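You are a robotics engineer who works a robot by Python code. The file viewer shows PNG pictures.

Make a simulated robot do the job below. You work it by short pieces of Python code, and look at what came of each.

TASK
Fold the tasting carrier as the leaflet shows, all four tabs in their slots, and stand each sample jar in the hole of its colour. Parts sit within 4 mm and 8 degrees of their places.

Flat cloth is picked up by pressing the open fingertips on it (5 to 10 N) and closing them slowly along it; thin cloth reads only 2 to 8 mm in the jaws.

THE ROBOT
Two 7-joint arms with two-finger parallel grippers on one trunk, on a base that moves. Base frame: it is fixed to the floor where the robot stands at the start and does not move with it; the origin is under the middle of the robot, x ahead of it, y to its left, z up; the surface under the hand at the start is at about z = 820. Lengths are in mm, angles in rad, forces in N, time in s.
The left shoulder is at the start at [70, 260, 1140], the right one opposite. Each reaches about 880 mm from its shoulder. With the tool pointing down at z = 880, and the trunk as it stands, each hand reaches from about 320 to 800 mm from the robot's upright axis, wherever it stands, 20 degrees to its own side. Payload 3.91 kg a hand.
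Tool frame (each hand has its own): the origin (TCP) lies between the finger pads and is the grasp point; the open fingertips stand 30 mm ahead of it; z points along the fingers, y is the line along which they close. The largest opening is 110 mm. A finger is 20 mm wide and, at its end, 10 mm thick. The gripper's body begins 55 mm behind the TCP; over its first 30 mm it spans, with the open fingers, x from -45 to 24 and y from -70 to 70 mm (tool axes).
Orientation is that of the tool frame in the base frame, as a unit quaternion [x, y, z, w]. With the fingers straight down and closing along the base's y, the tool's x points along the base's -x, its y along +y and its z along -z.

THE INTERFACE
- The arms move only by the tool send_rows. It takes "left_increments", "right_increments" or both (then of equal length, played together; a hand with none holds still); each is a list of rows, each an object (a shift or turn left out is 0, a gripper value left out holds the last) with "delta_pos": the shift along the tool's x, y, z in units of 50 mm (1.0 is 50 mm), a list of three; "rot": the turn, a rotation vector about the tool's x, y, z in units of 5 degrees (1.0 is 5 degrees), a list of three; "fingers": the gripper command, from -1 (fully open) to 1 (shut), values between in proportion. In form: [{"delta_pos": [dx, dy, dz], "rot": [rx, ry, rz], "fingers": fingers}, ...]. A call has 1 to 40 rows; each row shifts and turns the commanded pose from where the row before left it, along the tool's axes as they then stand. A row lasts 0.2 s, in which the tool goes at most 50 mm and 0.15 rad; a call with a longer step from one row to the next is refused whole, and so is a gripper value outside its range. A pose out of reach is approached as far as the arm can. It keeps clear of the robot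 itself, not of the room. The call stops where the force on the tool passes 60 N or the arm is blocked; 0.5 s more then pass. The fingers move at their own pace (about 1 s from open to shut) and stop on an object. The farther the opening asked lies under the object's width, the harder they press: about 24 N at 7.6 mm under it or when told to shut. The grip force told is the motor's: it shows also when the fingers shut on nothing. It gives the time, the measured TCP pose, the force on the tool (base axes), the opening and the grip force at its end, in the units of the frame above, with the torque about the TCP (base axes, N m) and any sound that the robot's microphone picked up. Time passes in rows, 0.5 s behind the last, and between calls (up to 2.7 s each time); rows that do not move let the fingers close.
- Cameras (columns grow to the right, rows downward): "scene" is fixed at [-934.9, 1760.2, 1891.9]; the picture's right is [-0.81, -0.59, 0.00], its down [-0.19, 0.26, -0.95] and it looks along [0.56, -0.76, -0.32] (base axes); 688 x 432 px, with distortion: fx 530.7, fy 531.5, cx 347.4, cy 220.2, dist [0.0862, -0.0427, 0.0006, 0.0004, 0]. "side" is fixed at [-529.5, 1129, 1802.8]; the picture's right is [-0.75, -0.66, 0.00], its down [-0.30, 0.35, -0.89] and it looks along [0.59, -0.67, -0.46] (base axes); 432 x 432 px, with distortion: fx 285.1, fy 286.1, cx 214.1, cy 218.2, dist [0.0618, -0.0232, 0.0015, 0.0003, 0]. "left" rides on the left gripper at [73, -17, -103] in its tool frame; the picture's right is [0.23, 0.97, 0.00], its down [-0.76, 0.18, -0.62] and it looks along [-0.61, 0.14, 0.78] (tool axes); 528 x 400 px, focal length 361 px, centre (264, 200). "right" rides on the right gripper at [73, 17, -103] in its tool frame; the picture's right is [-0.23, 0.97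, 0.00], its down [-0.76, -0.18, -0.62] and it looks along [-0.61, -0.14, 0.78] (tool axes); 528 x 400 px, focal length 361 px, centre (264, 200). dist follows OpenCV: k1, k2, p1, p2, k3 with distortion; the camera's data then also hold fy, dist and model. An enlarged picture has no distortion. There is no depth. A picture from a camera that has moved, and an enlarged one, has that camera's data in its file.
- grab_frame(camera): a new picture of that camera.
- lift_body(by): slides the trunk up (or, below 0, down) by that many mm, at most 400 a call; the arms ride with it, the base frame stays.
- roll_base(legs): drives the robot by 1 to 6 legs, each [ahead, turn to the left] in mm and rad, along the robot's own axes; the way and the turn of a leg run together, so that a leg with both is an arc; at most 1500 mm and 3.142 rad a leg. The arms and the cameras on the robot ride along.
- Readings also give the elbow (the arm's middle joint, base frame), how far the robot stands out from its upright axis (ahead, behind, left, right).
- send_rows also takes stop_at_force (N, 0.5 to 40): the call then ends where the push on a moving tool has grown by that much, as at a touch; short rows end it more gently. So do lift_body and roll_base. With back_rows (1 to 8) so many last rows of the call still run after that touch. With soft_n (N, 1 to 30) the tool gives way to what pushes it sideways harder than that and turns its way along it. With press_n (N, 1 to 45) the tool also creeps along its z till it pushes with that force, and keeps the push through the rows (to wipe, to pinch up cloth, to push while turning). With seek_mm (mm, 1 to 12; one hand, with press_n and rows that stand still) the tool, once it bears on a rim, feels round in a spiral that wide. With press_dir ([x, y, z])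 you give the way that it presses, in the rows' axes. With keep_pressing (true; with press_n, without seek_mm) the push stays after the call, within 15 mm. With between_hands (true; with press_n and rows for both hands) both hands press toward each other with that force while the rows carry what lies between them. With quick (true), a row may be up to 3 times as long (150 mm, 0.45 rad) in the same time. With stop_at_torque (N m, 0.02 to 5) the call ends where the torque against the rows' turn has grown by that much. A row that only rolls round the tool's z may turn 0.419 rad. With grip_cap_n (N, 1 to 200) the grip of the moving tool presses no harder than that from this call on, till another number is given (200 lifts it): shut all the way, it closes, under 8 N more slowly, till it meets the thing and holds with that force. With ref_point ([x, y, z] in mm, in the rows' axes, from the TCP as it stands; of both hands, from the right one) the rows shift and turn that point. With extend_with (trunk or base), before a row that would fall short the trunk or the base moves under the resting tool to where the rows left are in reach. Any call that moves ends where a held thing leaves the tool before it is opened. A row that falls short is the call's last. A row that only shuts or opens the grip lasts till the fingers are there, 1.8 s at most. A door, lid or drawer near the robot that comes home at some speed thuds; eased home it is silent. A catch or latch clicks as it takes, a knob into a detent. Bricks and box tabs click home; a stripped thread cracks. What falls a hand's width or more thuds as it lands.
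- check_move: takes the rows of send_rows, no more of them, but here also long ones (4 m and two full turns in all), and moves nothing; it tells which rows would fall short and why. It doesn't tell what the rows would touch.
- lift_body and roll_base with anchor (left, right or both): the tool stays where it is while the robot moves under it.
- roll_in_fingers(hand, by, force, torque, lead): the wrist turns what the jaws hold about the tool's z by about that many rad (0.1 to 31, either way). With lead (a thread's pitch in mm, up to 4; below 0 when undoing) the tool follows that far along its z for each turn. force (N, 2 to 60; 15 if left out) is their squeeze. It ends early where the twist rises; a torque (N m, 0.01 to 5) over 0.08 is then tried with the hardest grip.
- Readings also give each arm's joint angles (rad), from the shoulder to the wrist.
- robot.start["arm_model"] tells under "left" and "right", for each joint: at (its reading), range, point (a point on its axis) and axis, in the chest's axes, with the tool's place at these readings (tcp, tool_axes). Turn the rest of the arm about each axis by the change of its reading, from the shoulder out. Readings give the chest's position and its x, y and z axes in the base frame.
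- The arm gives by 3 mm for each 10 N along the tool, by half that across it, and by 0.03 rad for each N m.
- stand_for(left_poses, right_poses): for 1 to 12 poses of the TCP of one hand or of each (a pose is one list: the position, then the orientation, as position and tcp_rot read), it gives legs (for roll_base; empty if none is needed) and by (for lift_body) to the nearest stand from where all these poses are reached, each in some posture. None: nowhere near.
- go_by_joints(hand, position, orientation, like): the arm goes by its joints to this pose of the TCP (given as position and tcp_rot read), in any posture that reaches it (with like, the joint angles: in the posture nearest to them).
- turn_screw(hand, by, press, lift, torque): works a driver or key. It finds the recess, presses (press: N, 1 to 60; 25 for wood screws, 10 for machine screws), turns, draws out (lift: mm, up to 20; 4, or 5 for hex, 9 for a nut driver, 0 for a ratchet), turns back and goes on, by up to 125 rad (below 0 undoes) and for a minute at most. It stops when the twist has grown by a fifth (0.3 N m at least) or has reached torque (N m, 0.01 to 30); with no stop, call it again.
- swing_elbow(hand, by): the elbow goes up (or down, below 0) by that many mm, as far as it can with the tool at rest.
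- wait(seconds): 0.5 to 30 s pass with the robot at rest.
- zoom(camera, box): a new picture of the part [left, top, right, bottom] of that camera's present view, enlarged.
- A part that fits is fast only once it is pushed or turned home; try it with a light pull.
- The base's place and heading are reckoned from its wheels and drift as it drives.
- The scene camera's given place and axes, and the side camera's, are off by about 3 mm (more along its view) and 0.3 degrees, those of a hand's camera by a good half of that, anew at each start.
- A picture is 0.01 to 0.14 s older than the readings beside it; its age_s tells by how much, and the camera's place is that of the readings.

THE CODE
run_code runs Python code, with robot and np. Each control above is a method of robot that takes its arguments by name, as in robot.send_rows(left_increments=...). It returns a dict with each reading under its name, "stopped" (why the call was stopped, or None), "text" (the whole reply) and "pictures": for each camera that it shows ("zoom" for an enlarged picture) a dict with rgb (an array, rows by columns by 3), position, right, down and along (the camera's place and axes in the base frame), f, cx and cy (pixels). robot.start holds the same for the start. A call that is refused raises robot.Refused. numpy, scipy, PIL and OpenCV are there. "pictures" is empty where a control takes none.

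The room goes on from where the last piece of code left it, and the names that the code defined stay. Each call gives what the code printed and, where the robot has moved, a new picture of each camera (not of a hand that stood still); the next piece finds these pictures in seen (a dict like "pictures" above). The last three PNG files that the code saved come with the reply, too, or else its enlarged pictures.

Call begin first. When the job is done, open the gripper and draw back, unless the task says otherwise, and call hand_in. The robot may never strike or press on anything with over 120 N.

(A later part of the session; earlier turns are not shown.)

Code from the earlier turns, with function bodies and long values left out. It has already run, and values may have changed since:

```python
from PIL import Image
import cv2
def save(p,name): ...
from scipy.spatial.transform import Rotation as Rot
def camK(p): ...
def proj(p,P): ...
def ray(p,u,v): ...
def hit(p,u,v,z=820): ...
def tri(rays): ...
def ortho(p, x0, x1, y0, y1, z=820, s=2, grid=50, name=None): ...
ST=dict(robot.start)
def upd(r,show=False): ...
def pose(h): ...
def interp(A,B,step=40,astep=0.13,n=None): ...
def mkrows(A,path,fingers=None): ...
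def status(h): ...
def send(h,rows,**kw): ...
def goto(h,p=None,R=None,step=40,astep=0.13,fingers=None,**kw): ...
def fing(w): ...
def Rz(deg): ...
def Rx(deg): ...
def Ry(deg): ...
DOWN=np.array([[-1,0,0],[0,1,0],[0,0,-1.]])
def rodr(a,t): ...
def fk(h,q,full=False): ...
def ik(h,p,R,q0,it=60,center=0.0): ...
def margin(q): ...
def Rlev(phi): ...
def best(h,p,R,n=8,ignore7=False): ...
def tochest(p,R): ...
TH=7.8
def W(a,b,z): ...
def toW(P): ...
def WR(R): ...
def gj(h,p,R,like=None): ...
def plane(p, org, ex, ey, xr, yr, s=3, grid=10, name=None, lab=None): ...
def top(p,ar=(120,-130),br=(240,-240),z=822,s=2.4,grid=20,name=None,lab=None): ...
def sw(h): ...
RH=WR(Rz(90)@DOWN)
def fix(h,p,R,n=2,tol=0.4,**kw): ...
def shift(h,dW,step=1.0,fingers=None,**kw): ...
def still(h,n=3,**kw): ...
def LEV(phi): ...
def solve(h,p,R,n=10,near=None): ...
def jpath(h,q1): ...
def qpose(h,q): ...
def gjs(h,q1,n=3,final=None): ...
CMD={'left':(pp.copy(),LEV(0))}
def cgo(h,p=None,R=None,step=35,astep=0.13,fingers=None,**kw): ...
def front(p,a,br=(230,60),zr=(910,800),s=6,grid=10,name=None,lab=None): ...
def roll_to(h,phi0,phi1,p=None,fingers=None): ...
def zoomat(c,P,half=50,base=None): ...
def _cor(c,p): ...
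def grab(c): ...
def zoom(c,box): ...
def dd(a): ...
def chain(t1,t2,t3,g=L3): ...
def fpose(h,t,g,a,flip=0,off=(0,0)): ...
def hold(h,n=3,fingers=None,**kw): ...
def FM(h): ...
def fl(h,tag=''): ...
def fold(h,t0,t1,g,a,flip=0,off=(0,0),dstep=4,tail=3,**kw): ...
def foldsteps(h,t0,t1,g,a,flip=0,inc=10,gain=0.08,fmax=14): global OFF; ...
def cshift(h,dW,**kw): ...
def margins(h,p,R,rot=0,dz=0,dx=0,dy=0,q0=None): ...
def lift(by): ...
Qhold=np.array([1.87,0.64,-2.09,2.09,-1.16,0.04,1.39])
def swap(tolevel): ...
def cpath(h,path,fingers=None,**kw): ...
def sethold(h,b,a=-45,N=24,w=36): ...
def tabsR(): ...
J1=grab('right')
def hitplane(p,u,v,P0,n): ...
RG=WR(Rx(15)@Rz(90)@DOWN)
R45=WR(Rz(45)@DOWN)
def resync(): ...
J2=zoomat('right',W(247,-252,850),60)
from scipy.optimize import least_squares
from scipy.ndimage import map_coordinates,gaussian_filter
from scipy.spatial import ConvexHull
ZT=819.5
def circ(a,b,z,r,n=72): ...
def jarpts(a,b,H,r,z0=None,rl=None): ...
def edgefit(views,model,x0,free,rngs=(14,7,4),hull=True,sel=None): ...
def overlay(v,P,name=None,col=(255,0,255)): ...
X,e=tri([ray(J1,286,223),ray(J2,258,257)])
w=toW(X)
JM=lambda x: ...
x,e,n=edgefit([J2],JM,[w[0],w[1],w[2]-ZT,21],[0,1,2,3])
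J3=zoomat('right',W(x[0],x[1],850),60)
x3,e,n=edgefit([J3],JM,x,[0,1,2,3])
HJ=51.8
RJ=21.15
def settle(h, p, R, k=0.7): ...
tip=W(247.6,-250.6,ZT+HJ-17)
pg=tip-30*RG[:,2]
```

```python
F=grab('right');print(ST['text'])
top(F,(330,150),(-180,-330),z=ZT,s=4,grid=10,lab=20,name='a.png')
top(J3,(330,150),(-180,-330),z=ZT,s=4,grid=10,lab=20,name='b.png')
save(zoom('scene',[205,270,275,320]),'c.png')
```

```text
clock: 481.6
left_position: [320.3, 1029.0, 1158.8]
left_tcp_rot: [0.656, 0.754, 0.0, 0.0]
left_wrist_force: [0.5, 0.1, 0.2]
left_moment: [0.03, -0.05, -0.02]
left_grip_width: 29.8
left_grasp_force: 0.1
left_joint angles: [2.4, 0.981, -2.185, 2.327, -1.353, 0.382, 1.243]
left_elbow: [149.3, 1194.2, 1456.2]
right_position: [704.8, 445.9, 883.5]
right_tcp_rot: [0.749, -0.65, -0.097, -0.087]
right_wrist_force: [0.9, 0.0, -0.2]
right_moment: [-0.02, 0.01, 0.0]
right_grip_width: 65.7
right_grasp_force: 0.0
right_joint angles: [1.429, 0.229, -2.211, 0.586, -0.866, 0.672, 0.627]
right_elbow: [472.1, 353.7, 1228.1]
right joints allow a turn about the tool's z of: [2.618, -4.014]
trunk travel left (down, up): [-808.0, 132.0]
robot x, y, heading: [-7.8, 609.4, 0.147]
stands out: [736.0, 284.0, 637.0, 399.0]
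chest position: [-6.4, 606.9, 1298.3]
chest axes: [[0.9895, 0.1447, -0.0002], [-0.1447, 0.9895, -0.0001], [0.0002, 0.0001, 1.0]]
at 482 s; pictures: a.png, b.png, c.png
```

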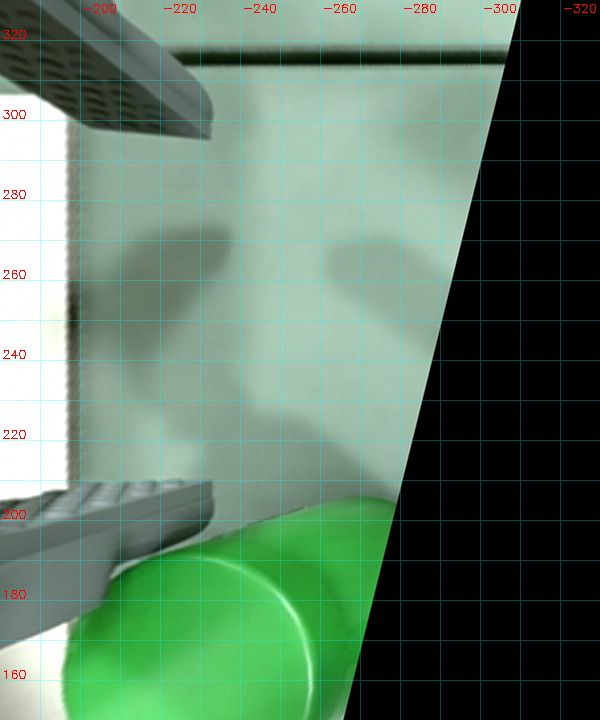

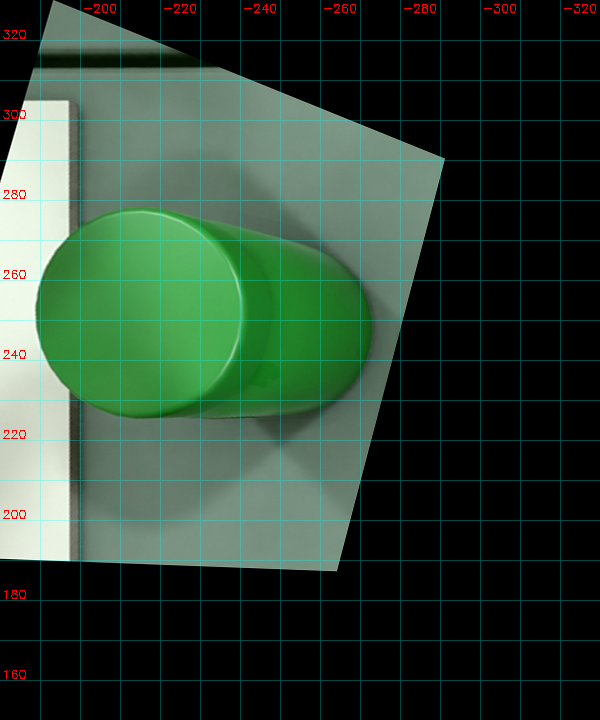

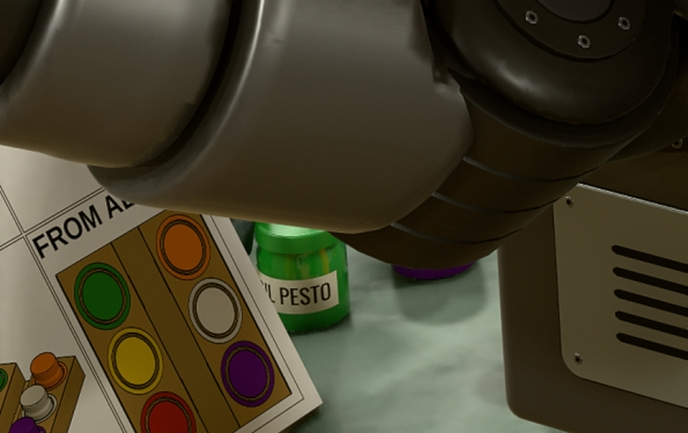

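```python
r=cgo('right',CMD['right'][0]+Rz(TH)@np.array([3,0,0])-8*RG[:,2],step=2,stop_at_force=4)
r=cgo('right',CMD['right'][0]-50*RG[:,2],step=5,stop_at_force=4);sw('right')
cgo('right',W(190,-315,985),step=20);sw('right')
J3=zoomat('right',W(184,-265,850),70)
F=grab('right');top(F,(330,100),(-160,-360),z=ZT,s=3,grid=10,lab=20,name='a.png');save(J3,'b.png')
```

```text
right W [ 250.   -274.17  938.  ] x [ 0.01 -0.97 -0.26] z [ 0.    0.26 -0.97] F [ 0.59  0.63 -0.4 ] M [ 0.02 -0.   -0.01] w 65.7 gf 0.1 q [ 1.54  0.3  -2.17  0.7  -0.96  0.65  0.6 ]
right W [ 189.36 -315.32  986.6 ] x [ 0.01 -0.97 -0.26] z [ 0.    0.26 -0.97] F [ 0.38  0.55 -0.5 ] M [-0.   -0.02  0.03] w 65.7 gf 0.0 q [ 1.66  0.6  -2.04  1.22 -1.02  0.42  0.69]
at 487 s; pictures: scene, right, side, a.png, b.png
```

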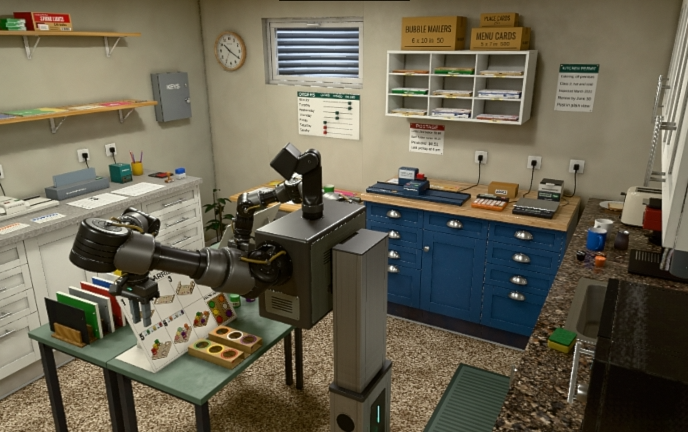

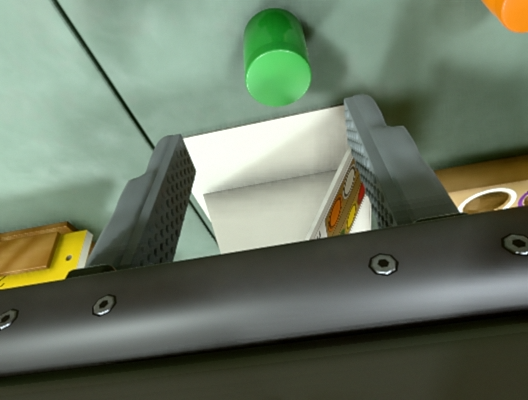

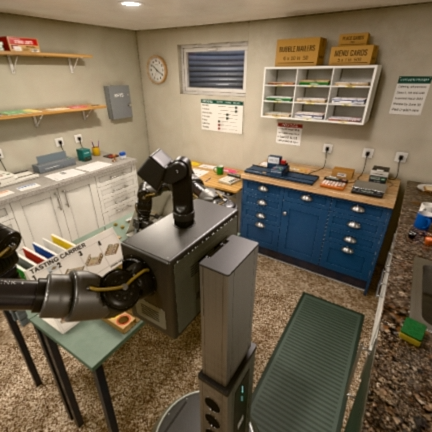

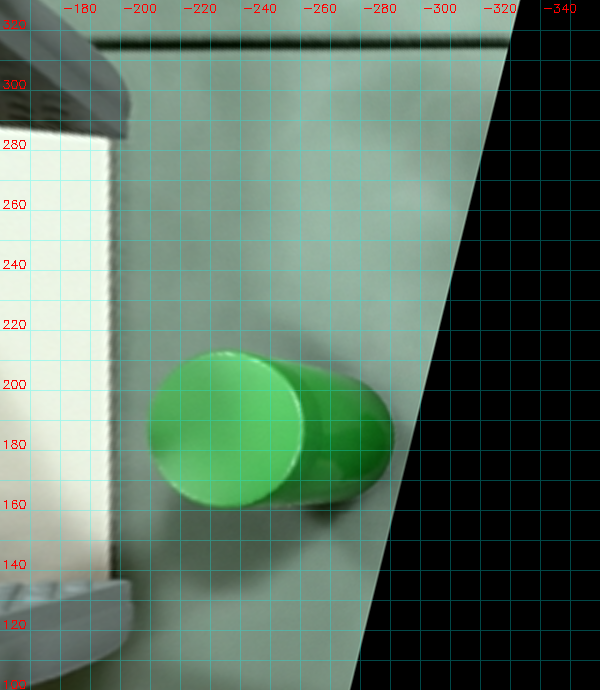

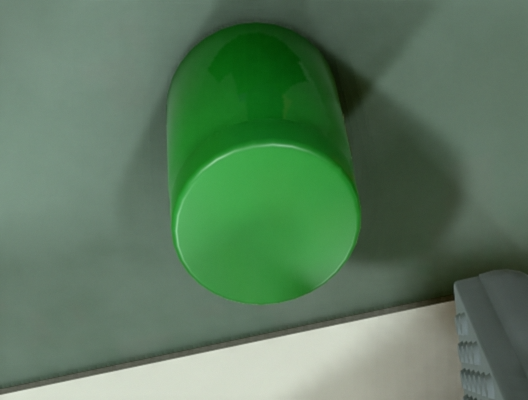

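```python
def findjar(a,b,half=70,name=None,c='right'):
    v=zoomat(c,W(a,b,ZT+28),half)
    x,e,n=edgefit([v],JM,[a,b,HJ,RJ],[0,1],rngs=(25,12,6,3))
    if name: overlay(v,JM(x),name)
    print('jar',x[:2],'res',round(e,2),n);return x[:2],e,n
j,e,n=findjar(184,-270,name='a.png')
def gpose(j,R,depth=17):
    zt=R[:,2];tip=W(j[0],j[1],ZT+HJ-depth)+np.array([zt[0],zt[1],0])*6.5
    return tip-30*zt
pg=gpose(j,RG)
cgo('right',pg-55*RG[:,2],RG,step=15,fingers=fing(70));settle('right',pg-36*RG[:,2],RG);sw('right')
j2,e,n=findjar(*j,half=95,name='b.png')
```

```text
jar [ 184.35 -270.49] res 0.45 72
right W [ 183.15 -287.72  918.3 ] x [ 0.   -0.97 -0.26] z [-0.    0.26 -0.97] F [0.43 0.95 0.4 ] M [ 0.02  0.02 -0.01] w 69.8 gf 0.0 q [ 1.52  0.54 -2.02  1.16 -0.94  0.35  0.71]
jar [ 184.07 -270.69] res 0.48 68
at 490 s; pictures: scene, right, side, a.png, b.png
```

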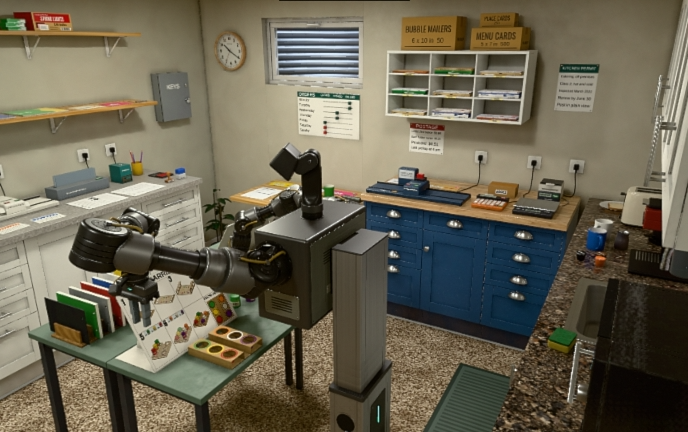

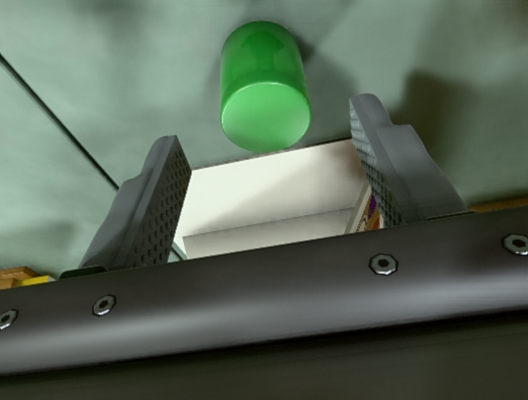

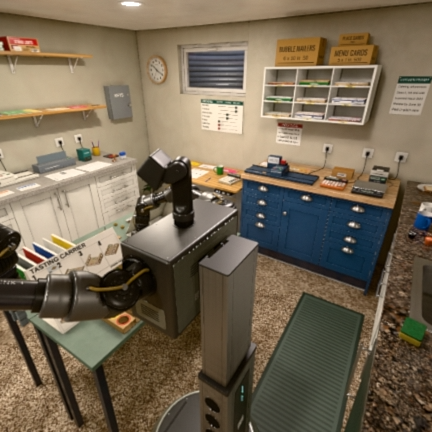

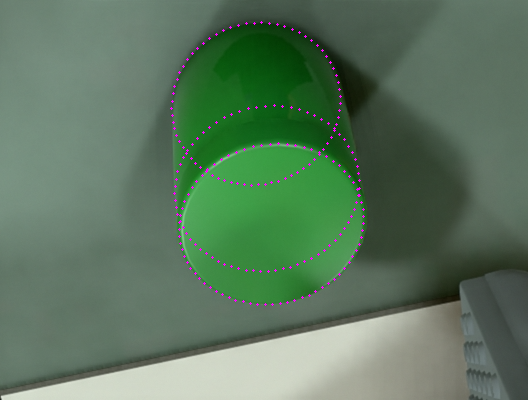

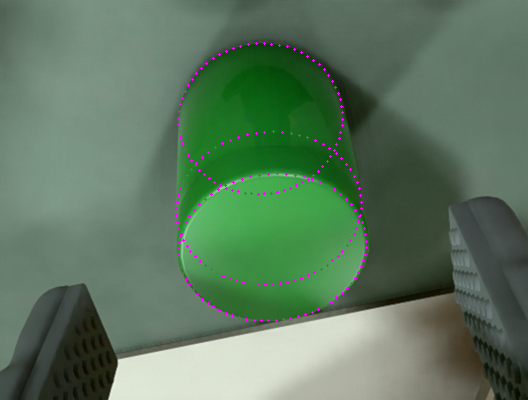

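```python
def grip_here(j,R):
    pg=gpose(j,R)
    r=cgo('right',pg,step=3,stop_at_force=4)
    if r['stopped']: sw('right');return False
    j3,e,n=findjar(*j,half=105)
    if np.linalg.norm(j3-j)>3 or e>1.5 or n<30: print('jar not where expected');return False
    hold('right',2,fing(48));r=hold('right',4,1,grip_cap_n=20);hold('right',3);sw('right')
    if not 37<ST['right_grip_width']<44: return False
    r=cshift('right',[0,0,12],step=3);hold('right',4);sw('right');return True
ok=grip_here(j2,RG);print(ok)
save(zoom('right',[130,20,400,230]),'a.png')
```

```text
jar [ 183.15 -272.53] res 1.6 69
jar not where expected
False
at 493 s; pictures: scene, right, side, a.png
```

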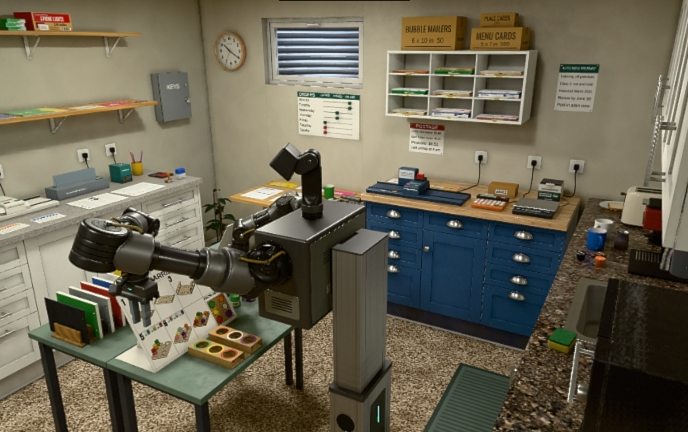

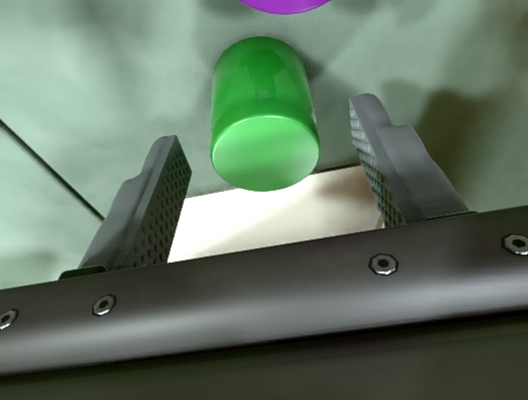

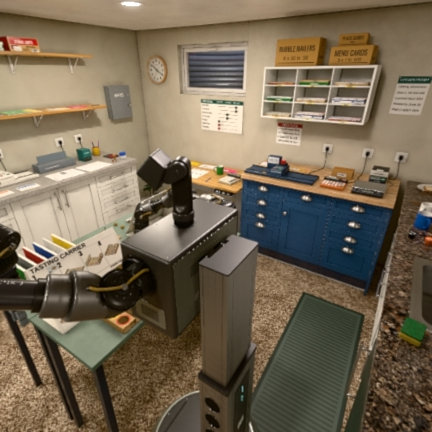

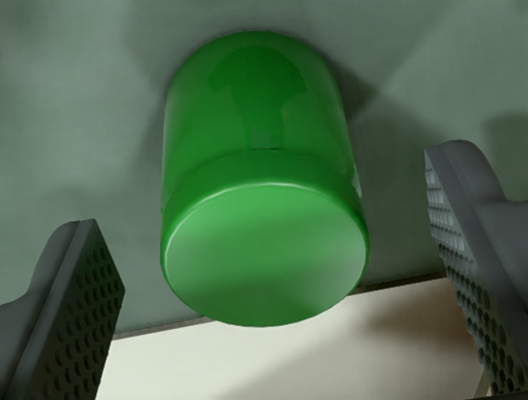

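```python
def shut_lift():
    hold('right',2,fing(48));r=hold('right',4,1,grip_cap_n=20);hold('right',3);sw('right')
    if not 37<ST['right_grip_width']<44: return False
    r=cshift('right',[0,0,12],step=3);hold('right',4);sw('right');return not r['stopped']
print(shut_lift())
def heldjar(name=None):
    # bottom centre of the held jar, from its outline
    p,R=pose('right');tip=toW(p+30*R[:,2]);x0=[tip[0],tip[1],HJ,RJ,tip[2]+17-HJ]
    v=zoom('right',[130,10,400,215])
    M=lambda x:jarpts(x[0],x[1],x[2],x[3],z0=x[4])
    x,e,n=edgefit([v],M,x0,[0,1,4],rngs=(16,8,4,3))
    if name: overlay(v,M(x),name)
    B=W(x[0],x[1],x[4]);print('held',x[[0,1,4]],'res',round(e,2),n,'rel',toW(B)-toW(p));return B-p
rel=heldjar('a.png')
```

```text
right W [ 185.03 -275.46  884.4 ] x [ 0.   -0.97 -0.26] z [-0.01  0.26 -0.97] F [0.17 0.48 0.1 ] M [-0.   -0.01 -0.01] w 41.5 gf 18.7 q [ 1.46  0.5  -2.02  1.09 -0.9   0.34  0.7 ]
right W [ 184.4  -276.38  896.5 ] x [ 0.   -0.97 -0.26] z [-0.01  0.26 -0.97] F [ 0.13  0.18 -1.5 ] M [ 0.02  0.06 -0.01] w 41.5 gf 18.7 q [ 1.48  0.51 -2.02  1.12 -0.92  0.34  0.71]
True
held [ 184.47 -270.85  829.63] res 0.47 64 rel [  0.07   5.53 -66.87]
at 498 s; pictures: scene, right, side, a.png
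```

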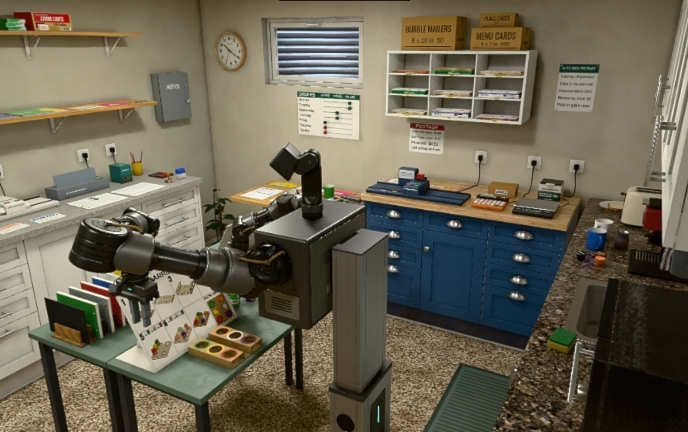

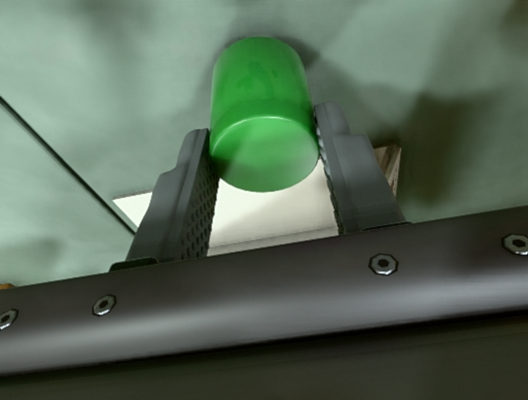

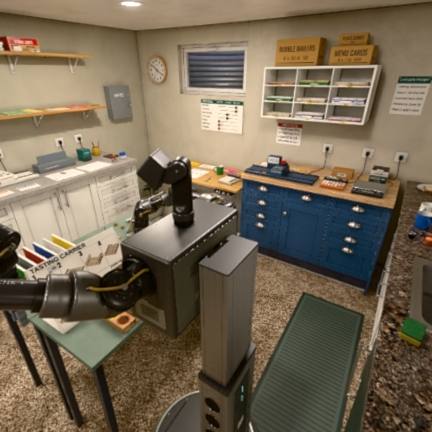

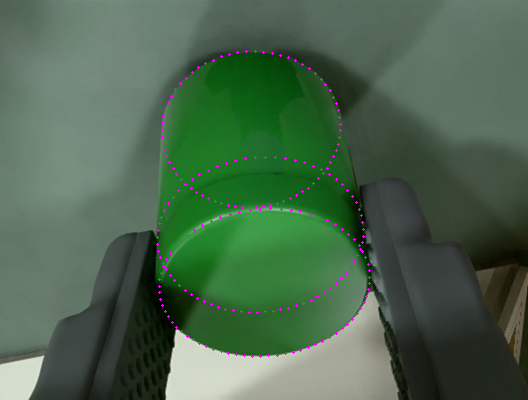

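```python
cgo('right',W(184,-290,975),step=15);cgo('right',W(10,-280,975),step=25);cgo('right',W(10,-10,975),step=25);hold('right',2);sw('right')
F=grab('right');top(F,(120,-120),(110,-110),z=851.5,s=4,grid=10,lab=20,name='a.png');
```

```text
right W [ 11.83 -10.91 976.5 ] x [ 0.   -0.97 -0.26] z [-0.    0.26 -0.97] F [ 0.18 -0.13 -1.9 ] M [ 0.02 -0.01  0.04] w 41.5 gf 18.8 q [ 1.57  0.21 -1.82  1.87 -1.07 -0.1   1.64]
at 505 s; pictures: scene, right, side, a.png
```

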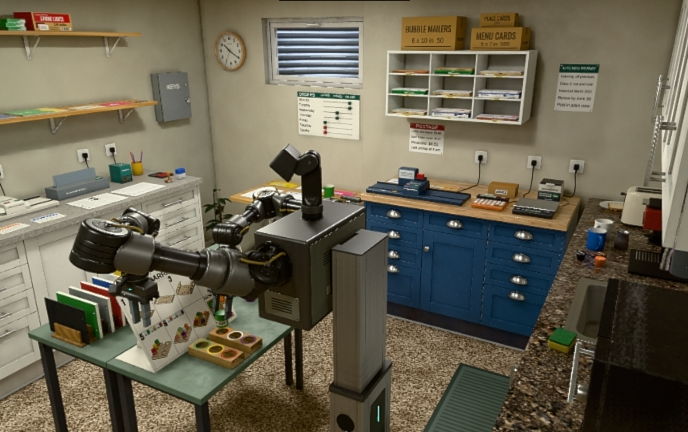

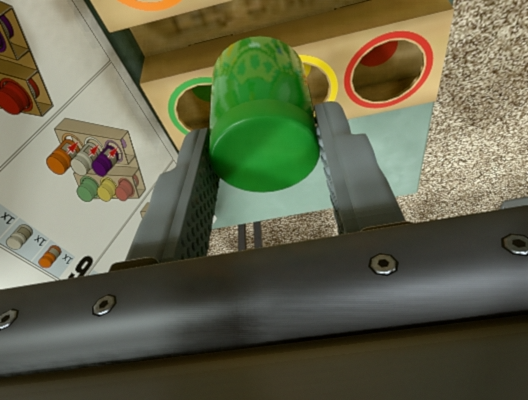

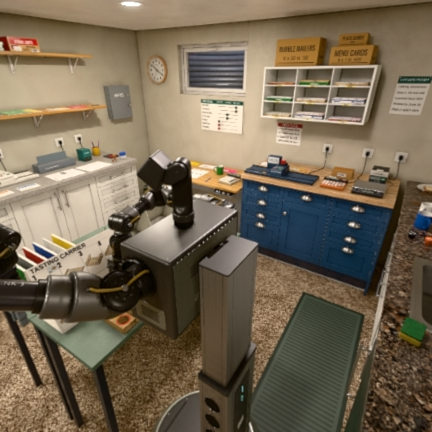

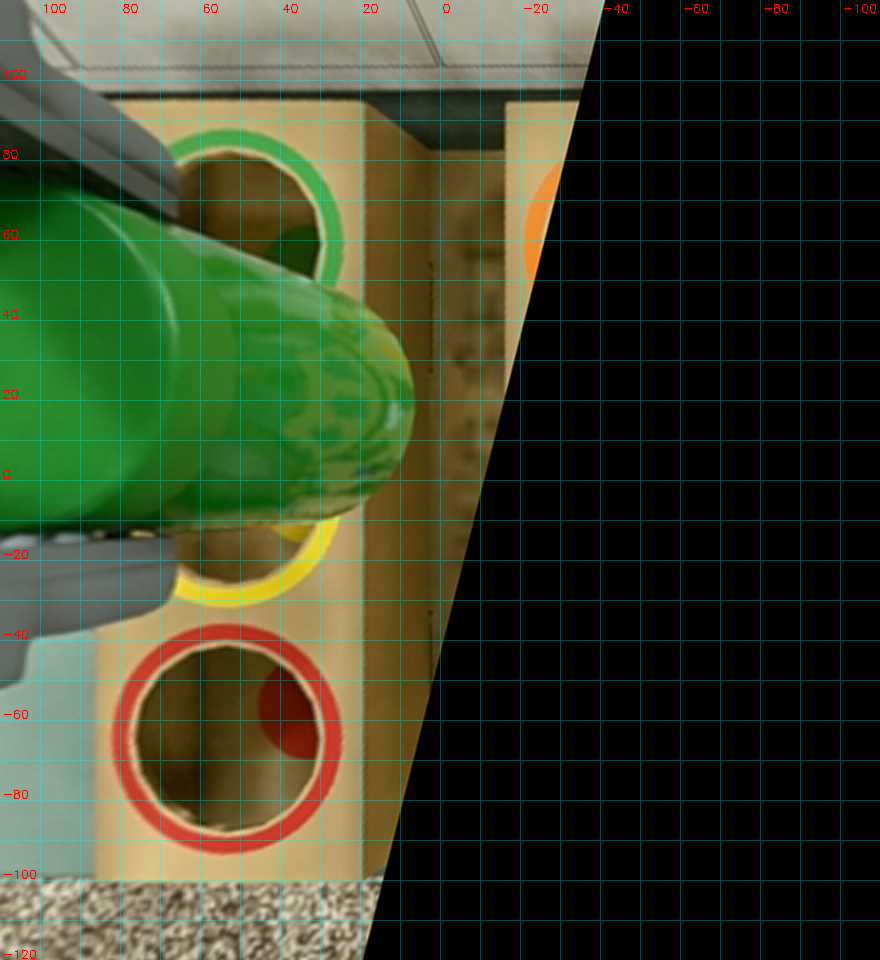

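```python
ZP=851.8
def ringfit(a,b,name=None,v=None,arc=None):
    # visible arc of the ring: the side toward the camera
    v=v or zoom('right',[130,0,400,205])
    c=toW(v['position']);ang=np.arctan2(c[1]-b,c[0]-a);t=np.arange(72)*2*np.pi/72
    d=np.abs((t-ang+np.pi)%(2*np.pi)-np.pi);keep=d<np.radians(arc or 85)
    M=lambda x:circ(x[0],x[1],ZP,28.8)
    x,e,n=edgefit([v],M,[a,b],[0,1],rngs=(7,4,3),hull=False,sel=lambda i:keep[i])
    print('ring',x,'res',round(e,2),n)
    return x,v,M(x)[keep]
def hover(hole,rel,R,h=6):
    p=W(hole[0],hole[1],ZP+h)-rel
    cgo('right',p+np.array([0,0,25]),R,step=20);cgo('right',p,step=6);hold('right',2)
def compare(hole,name='a.png'):
    rl=heldjar();B=toW(pose('right')[0]+rl)
    x,v,P=ringfit(*hole)
    overlay(v,np.vstack([P,circ(B[0],B[1],B[2]+1,RJ)]),name)
    print('jar bottom',B,'need',x-B[:2]);return x-B[:2],x,rl
rel=Rz(TH)@np.array([0,5.5,-66]);hole=np.array([58.7,52.7])
hover(hole,rel,RG);sw('right')
d,x,rel=compare(hole)
```

```text
right W [ 58.92  47.74 922.9 ] x [ 0.   -0.97 -0.26] z [-0.    0.26 -0.97] F [ 0.65  0.31 -0.6 ] M [0.01 0.02 0.  ] w 41.5 gf 18.8 q [ 1.48  0.03 -1.87  1.48 -1.   -0.03  1.45]
held [ 59.56  53.19 858.99] res 0.4 69 rel [  0.64   5.44 -63.91]
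ring [57.91 53.54] res 0.14 34
jar bottom [ 59.56  53.19 858.99] need [-1.65  0.35]
at 509 s; pictures: scene, right, side, a.png
```

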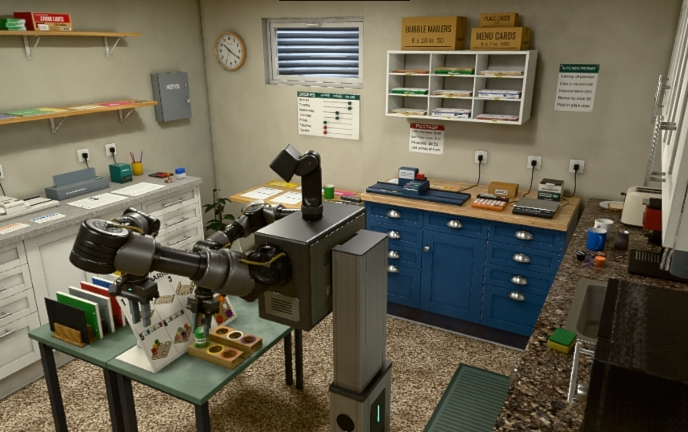

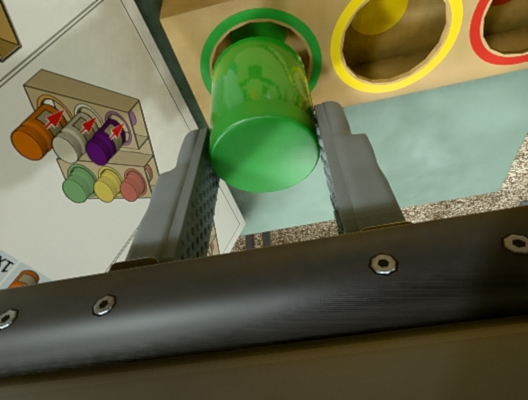

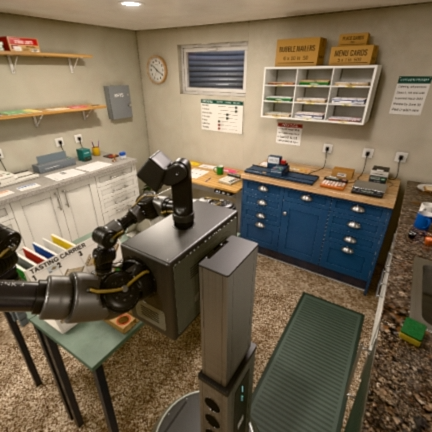

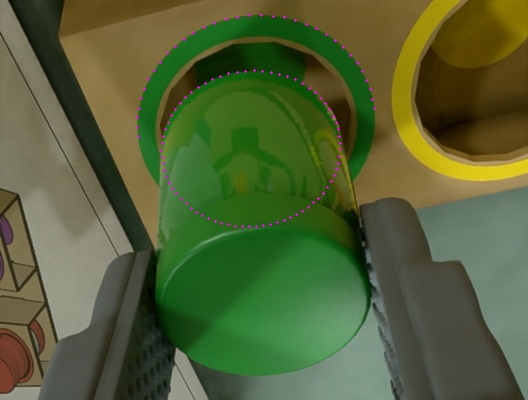

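```python
def lower(d,zrel=-65):
    cshift('right',[d[0],d[1],0],step=1);z0=CMD['right'][0][2];R=CMD['right'][1]
    zt=822.5-zrel
    r=cshift('right',[0,0,(ZP-6-zrel)-z0],step=1.0,stop_at_force=2.5)
    if r['stopped']: sw('right');print('caught at the rim');return False
    r=cshift('right',[0,0,zt+4-CMD['right'][0][2]],step=2.5,stop_at_force=3)
    if r['stopped']: sw('right');print('caught midway');return False
    r=cshift('right',[0,0,-8],step=0.6,stop_at_force=2.5);CMD['right']=(CMD['right'][0],R);hold('right',3);sw('right')
    print('bottom z',pose('right')[0][2]+zrel);return bool(r['stopped'])
print(lower([-1.2,0.3]))
save(zoom('right',[130,0,400,205]),'a.png')
```

```text
STOPPED: stopped in row 11 (right hand): the force on the tool changed by as much as was asked; the commanded pose now lies on the row's line, as far along as the tool got
right W [ 58.66  48.79 888.1 ] x [ 0.   -0.97 -0.26] z [-0.    0.26 -0.97] F [-0.25 -0.37  0.5 ] M [-0.03  0.01  0.  ] w 41.5 gf 19.2 q [ 1.42  0.01 -1.92  1.41 -0.94 -0.06  1.41]
bottom z 823.1
True
at 517 s; pictures: scene, right, side, a.png
```

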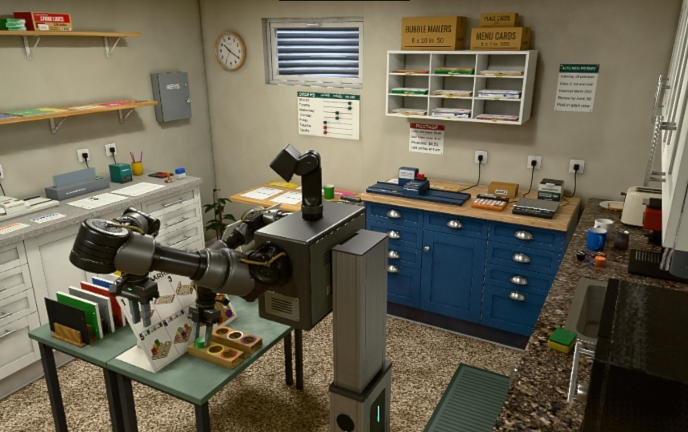

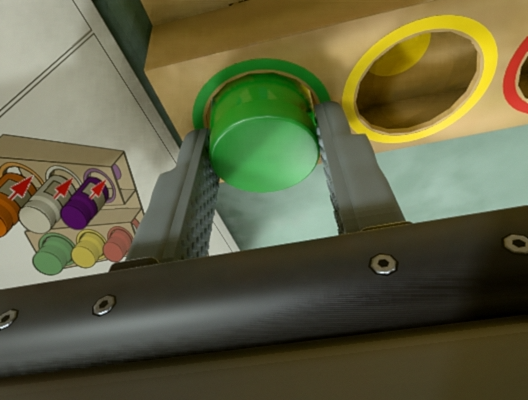

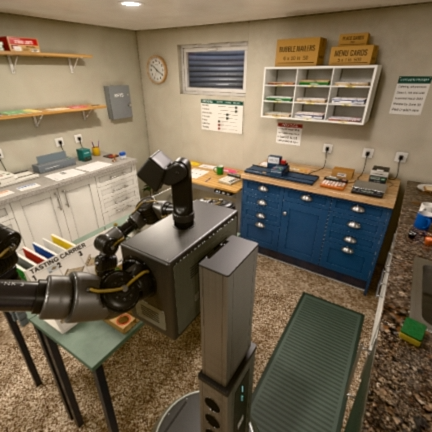

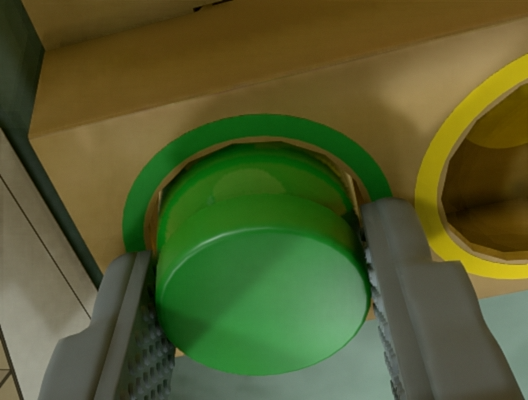

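```python
def release(w=52):
    hold('right',4,fing(w));sw('right')
    r=cshift('right',[0,0,30],step=5);cshift('right',[0,0,45],step=15)
release()
save(zoom('right',[130,0,400,205]),'a.png')
cgo('right',W(-20,-60,1010),RG,fingers=fing(80));cgo('right',W(-20,-280,1090),R45);sw('right')
r=upd(robot.lift_body(by=30))
r=upd(robot.roll_base(legs=[[0,np.radians(-72)],[430,0],[0,np.radians(48)]]));resync();print(ST['robot x, y, heading'],toW(ST['chest position']));sw('right');sw('left')
```

```text
right W [ 58.79  48.97 888.  ] x [ 0.   -0.97 -0.26] z [-0.    0.26 -0.97] F [-0.49  0.87  0.2 ] M [-0.03  0.03 -0.01] w 52.1 gf 0.0 q [ 1.42  0.01 -1.92  1.41 -0.94 -0.05  1.4 ]
right W [ -21.12 -280.93 1087.6 ] x [-0.71 -0.71 -0.  ] z [-0.  0. -1.] F [ 0.21  0.07 -0.3 ] M [-0.   -0.02  0.04] w 79.9 gf 0.1 q [ 2.03  0.76 -2.03  2.3  -1.25  0.16  2.29]
[187.0, 215.7, -0.262] [-285.13 -414.03 1330.5 ]
right W [ -26.18 -832.15 1118.  ] x [-0.93 -0.38  0.  ] z [-0.  0. -1.] F [-0.21 -0.07  0.8 ] M [-0.   -0.02 -0.01] w 79.9 gf 0.0 q [ 2.06  0.76 -2.03  2.35 -1.25  0.17  2.32]
left W [ 201.53 -218.37 1191.  ] x [0.39 0.92 0.  ] z [-0.  0. -1.] F [-0.76 -0.4  -0.4 ] M [-0.01  0.    0.03] w 29.8 gf 0.1 q [ 2.42  1.   -2.18  2.37 -1.36  0.39  1.27]
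at 534 s; pictures: scene, right, left, side, a.png
```

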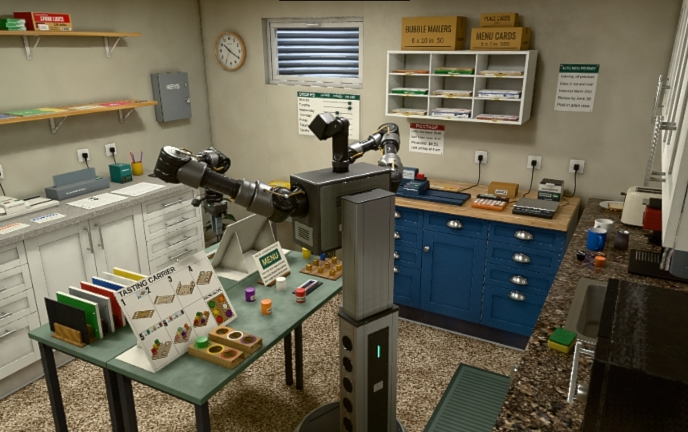

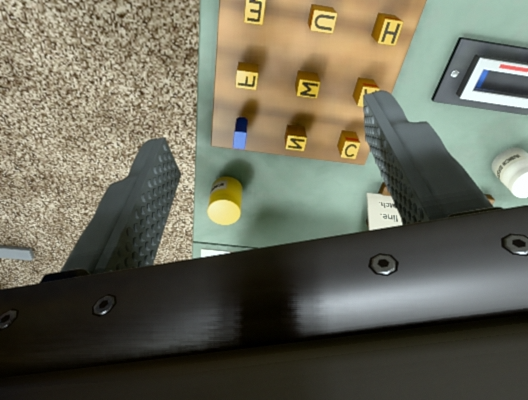

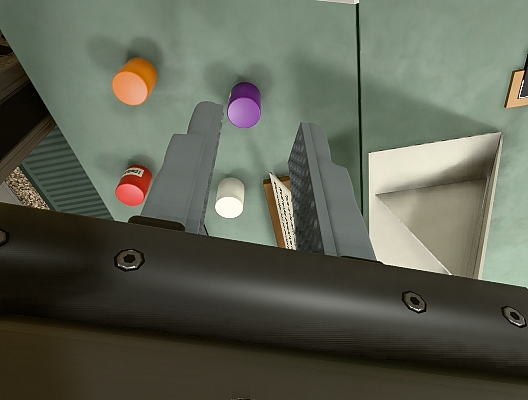

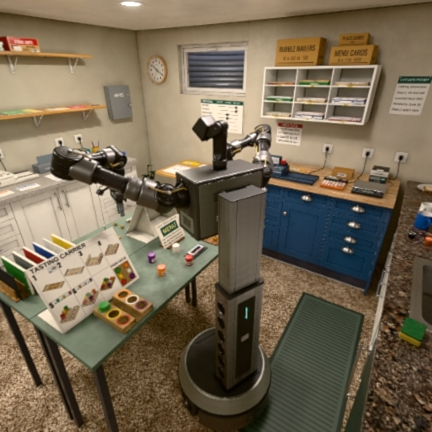

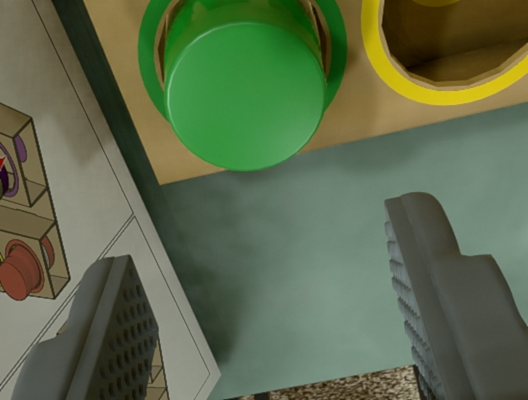

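```python
F=grab('right');j=toW(hit(F,224,212,ZT+HJ))[:2];print(j)
j,e,n=findjar(*j,half=45)
RY=WR(Rz(21)@DOWN)
def approach(j,R,w=70):
    pg=gpose(j,R)
    cgo('right',pg+np.array([0,0,110]),R,step=30,fingers=fing(w));hold('right',2)
    j,e,n=findjar(*j,half=70);pg=gpose(j,R)
    cgo('right',pg-55*R[:,2],R,step=15);settle('right',pg-36*R[:,2],R);sw('right')
    j,e,n=findjar(*j,half=95,name='b.png');return j
print(margins('right',gpose(j,RY),RY,q0=Qhold))
j=approach(j,RY)
```

```text
[ 202.77 -846.34]
jar [ 204.47 -846.48] res 0.42 68
(np.float64(0.39), array([ 1.41,  0.19, -2.05,  0.88, -1.07,  0.19,  1.58]))
jar [ 205.37 -846.22] res 0.56 72
right W [ 203.56 -847.57  921.  ] x [-0.93 -0.36  0.  ] z [ 0. -0. -1.] F [0.35 0.36 0.  ] M [ 0.03 -0.01 -0.02] w 70.3 gf 0.1 q [ 1.55  0.24 -2.16  1.12 -1.01  0.21  1.76]
jar [ 204.47 -846.29] res 0.43 72
at 541 s; pictures: scene, right, side, b.png
```

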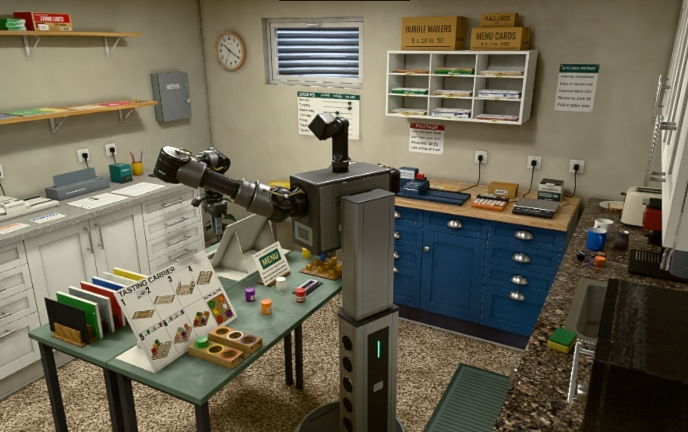

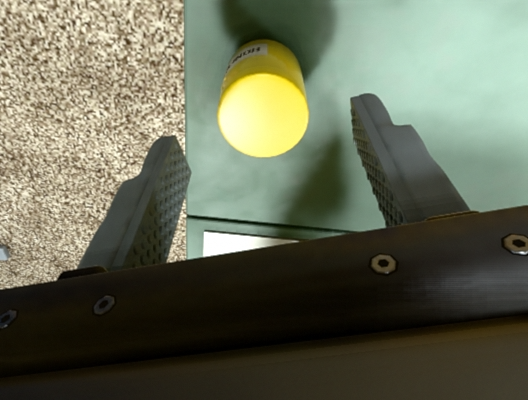

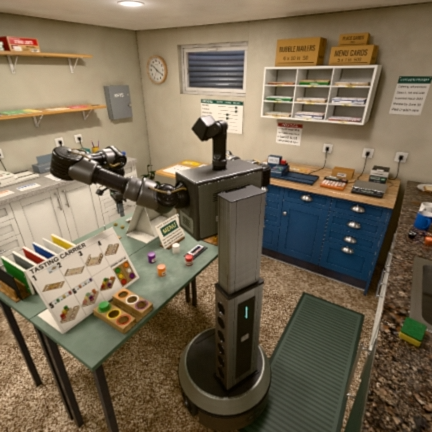

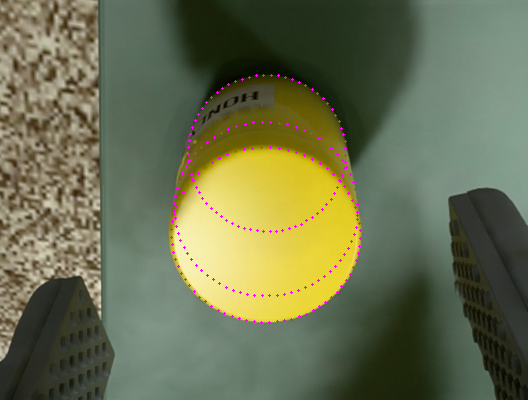

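```python
def grip_here(j,R):
    pg=gpose(j,R)
    r=cgo('right',pg,step=3,stop_at_force=4)
    if r['stopped']: sw('right');return False
    j3,e,n=findjar(*j,half=105)
    if np.linalg.norm(j3-j)>4 or e>4 or n<30: print('jar not where expected');return False
    return shut_lift()
ok=grip_here(j,RY);print(ok)
if ok: rel=heldjar('a.png')
```

```text
jar [ 205.46 -845.91] res 0.5 72
right W [ 202.13 -846.16  884.1 ] x [-0.93 -0.36  0.  ] z [-0.  0. -1.] F [ 0.11 -1.43  0.7 ] M [-0.03  0.01 -0.01] w 42.0 gf 18.3 q [ 1.48  0.22 -2.17  1.03 -0.97  0.21  1.72]
right W [ 203.65 -847.58  894.8 ] x [-0.93 -0.36  0.  ] z [-0.  0. -1.] F [ 0.54  0.23 -0.1 ] M [-0.05  0.06  0.01] w 42.0 gf 18.0 q [ 1.5   0.23 -2.16  1.06 -0.99  0.21  1.73]
True
held [ 204.47 -843.89  830.24] res 0.45 72 rel [  0.82   3.69 -64.56]
at 549 s; pictures: scene, right, side, a.png
```

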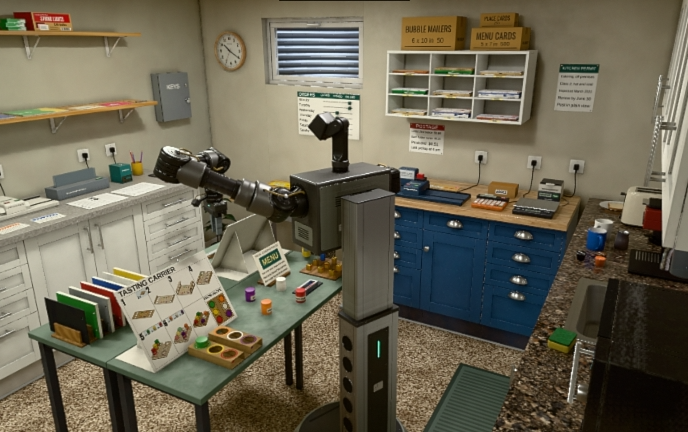

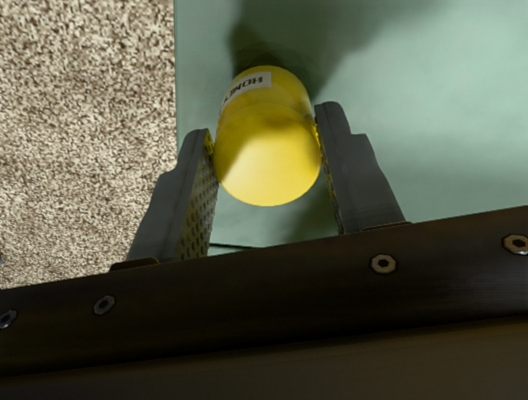

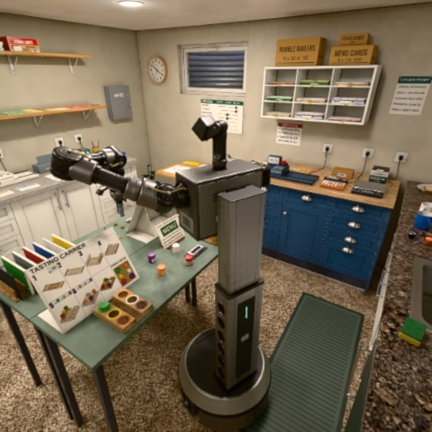

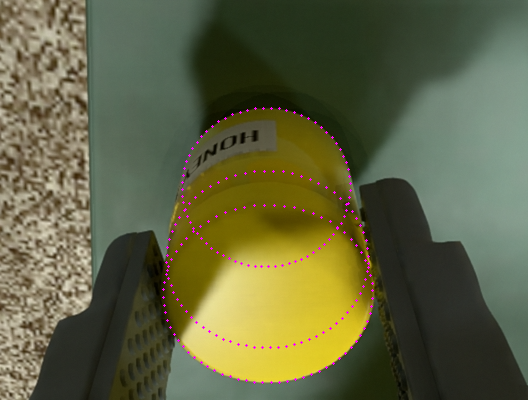

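```python
_z=robot.zoom(camera='right',box=[130,10,400,215]);print([k for k in _z.keys()][:8])
cshift('right',[0,0,110],step=15);cgo('right',W(-10,-800,1090),step=25);sw('right')
r=upd(robot.roll_base(legs=[[0,np.radians(-48)],[-430,0],[0,np.radians(71)]]));print([l for l in r['text'].split('\n') if 'heard' in l])
r=upd(robot.lift_body(by=-30));resync();print(ST['robot x, y, heading'],toW(ST['chest position']));sw('right');sw('left')
```

```text
['stopped', 'text', '1.95 times; it has an f, cx and cy of its own', 'pictures']
right W [ -11.13 -800.39 1089.4 ] x [-0.93 -0.36  0.  ] z [ 0.  0. -1.] F [-0.34 -0.26 -0.9 ] M [-0.01 -0.02  0.  ] w 42.0 gf 18.2 q [ 1.95  0.66 -2.    2.33 -1.23  0.08  2.43]
[]
[-6.3, 600.9, 0.149] [-436.7    -3.36 1299.8 ]
right W [ -17.94 -245.94 1058.5 ] x [-0.71 -0.71 -0.  ] z [-0.  0. -1.] F [-0.02  0.61 -0.6 ] M [ 0.   -0.04 -0.01] w 42.0 gf 18.1 q [ 1.94  0.66 -2.01  2.28 -1.23  0.09  2.38]
left W [ -57.05  372.69 1158.9 ] x [-0.01  1.    0.  ] z [ 0.  0. -1.] F [-0.27  0.24  0.4 ] M [0.   0.   0.02] w 29.8 gf 0.0 q [ 2.4   0.98 -2.19  2.33 -1.35  0.38  1.24]
at 563 s; pictures: scene, right, left, side, 506_zoom.png
```

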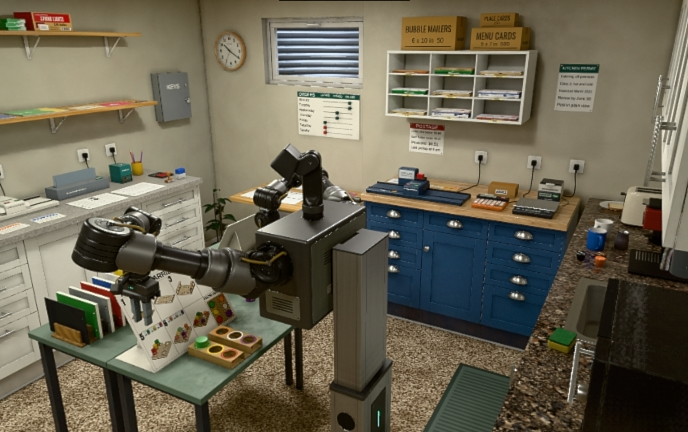

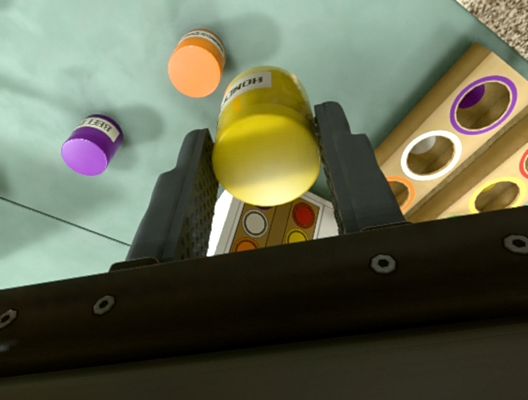

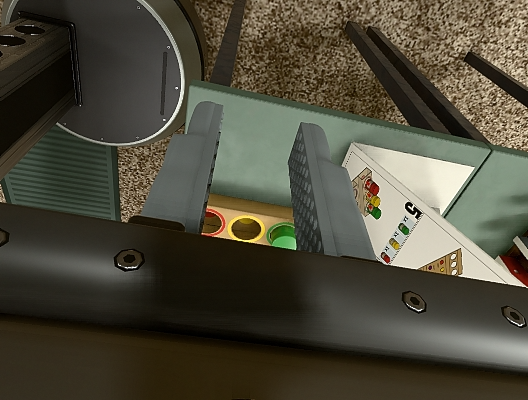

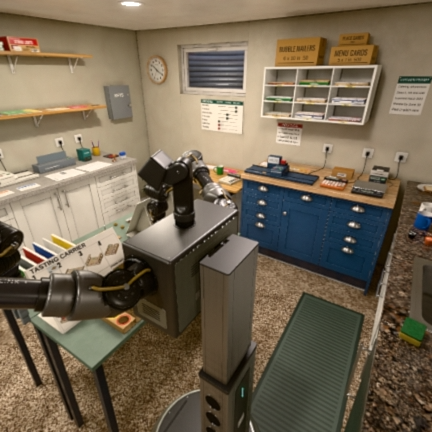

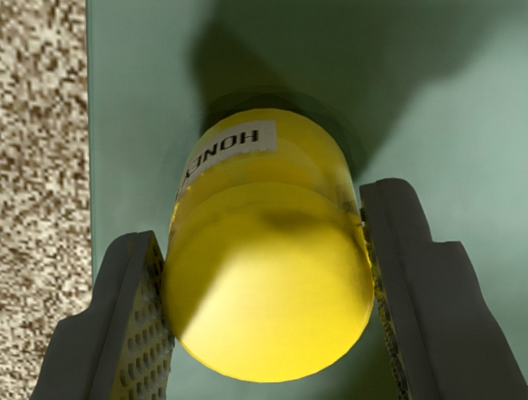

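```python
R55=WR(Rz(55)@DOWN)
cgo('right',W(-10,-100,1000),R55,step=25);cgo('right',W(0,20,985),step=25);hold('right',2);sw('right')
F=grab('right');top(F,(120,-120),(110,-110),z=ZP,s=4,grid=10,lab=20,name='a.png');
rel=heldjar()
```

```text
right W [  2.06  20.91 985.5 ] x [-0.57 -0.82 -0.01] z [ 0.01  0.   -1.  ] F [-0.54 -0.23 -0.9 ] M [-0.   -0.03 -0.02] w 42.0 gf 18.2 q [ 1.7  -0.07 -1.93  1.73 -1.19  0.06  2.42]
held [  2.89  22.87 919.49] res 0.72 72 rel [  0.83   1.96 -66.01]
at 568 s; pictures: scene, right, side, a.png
```

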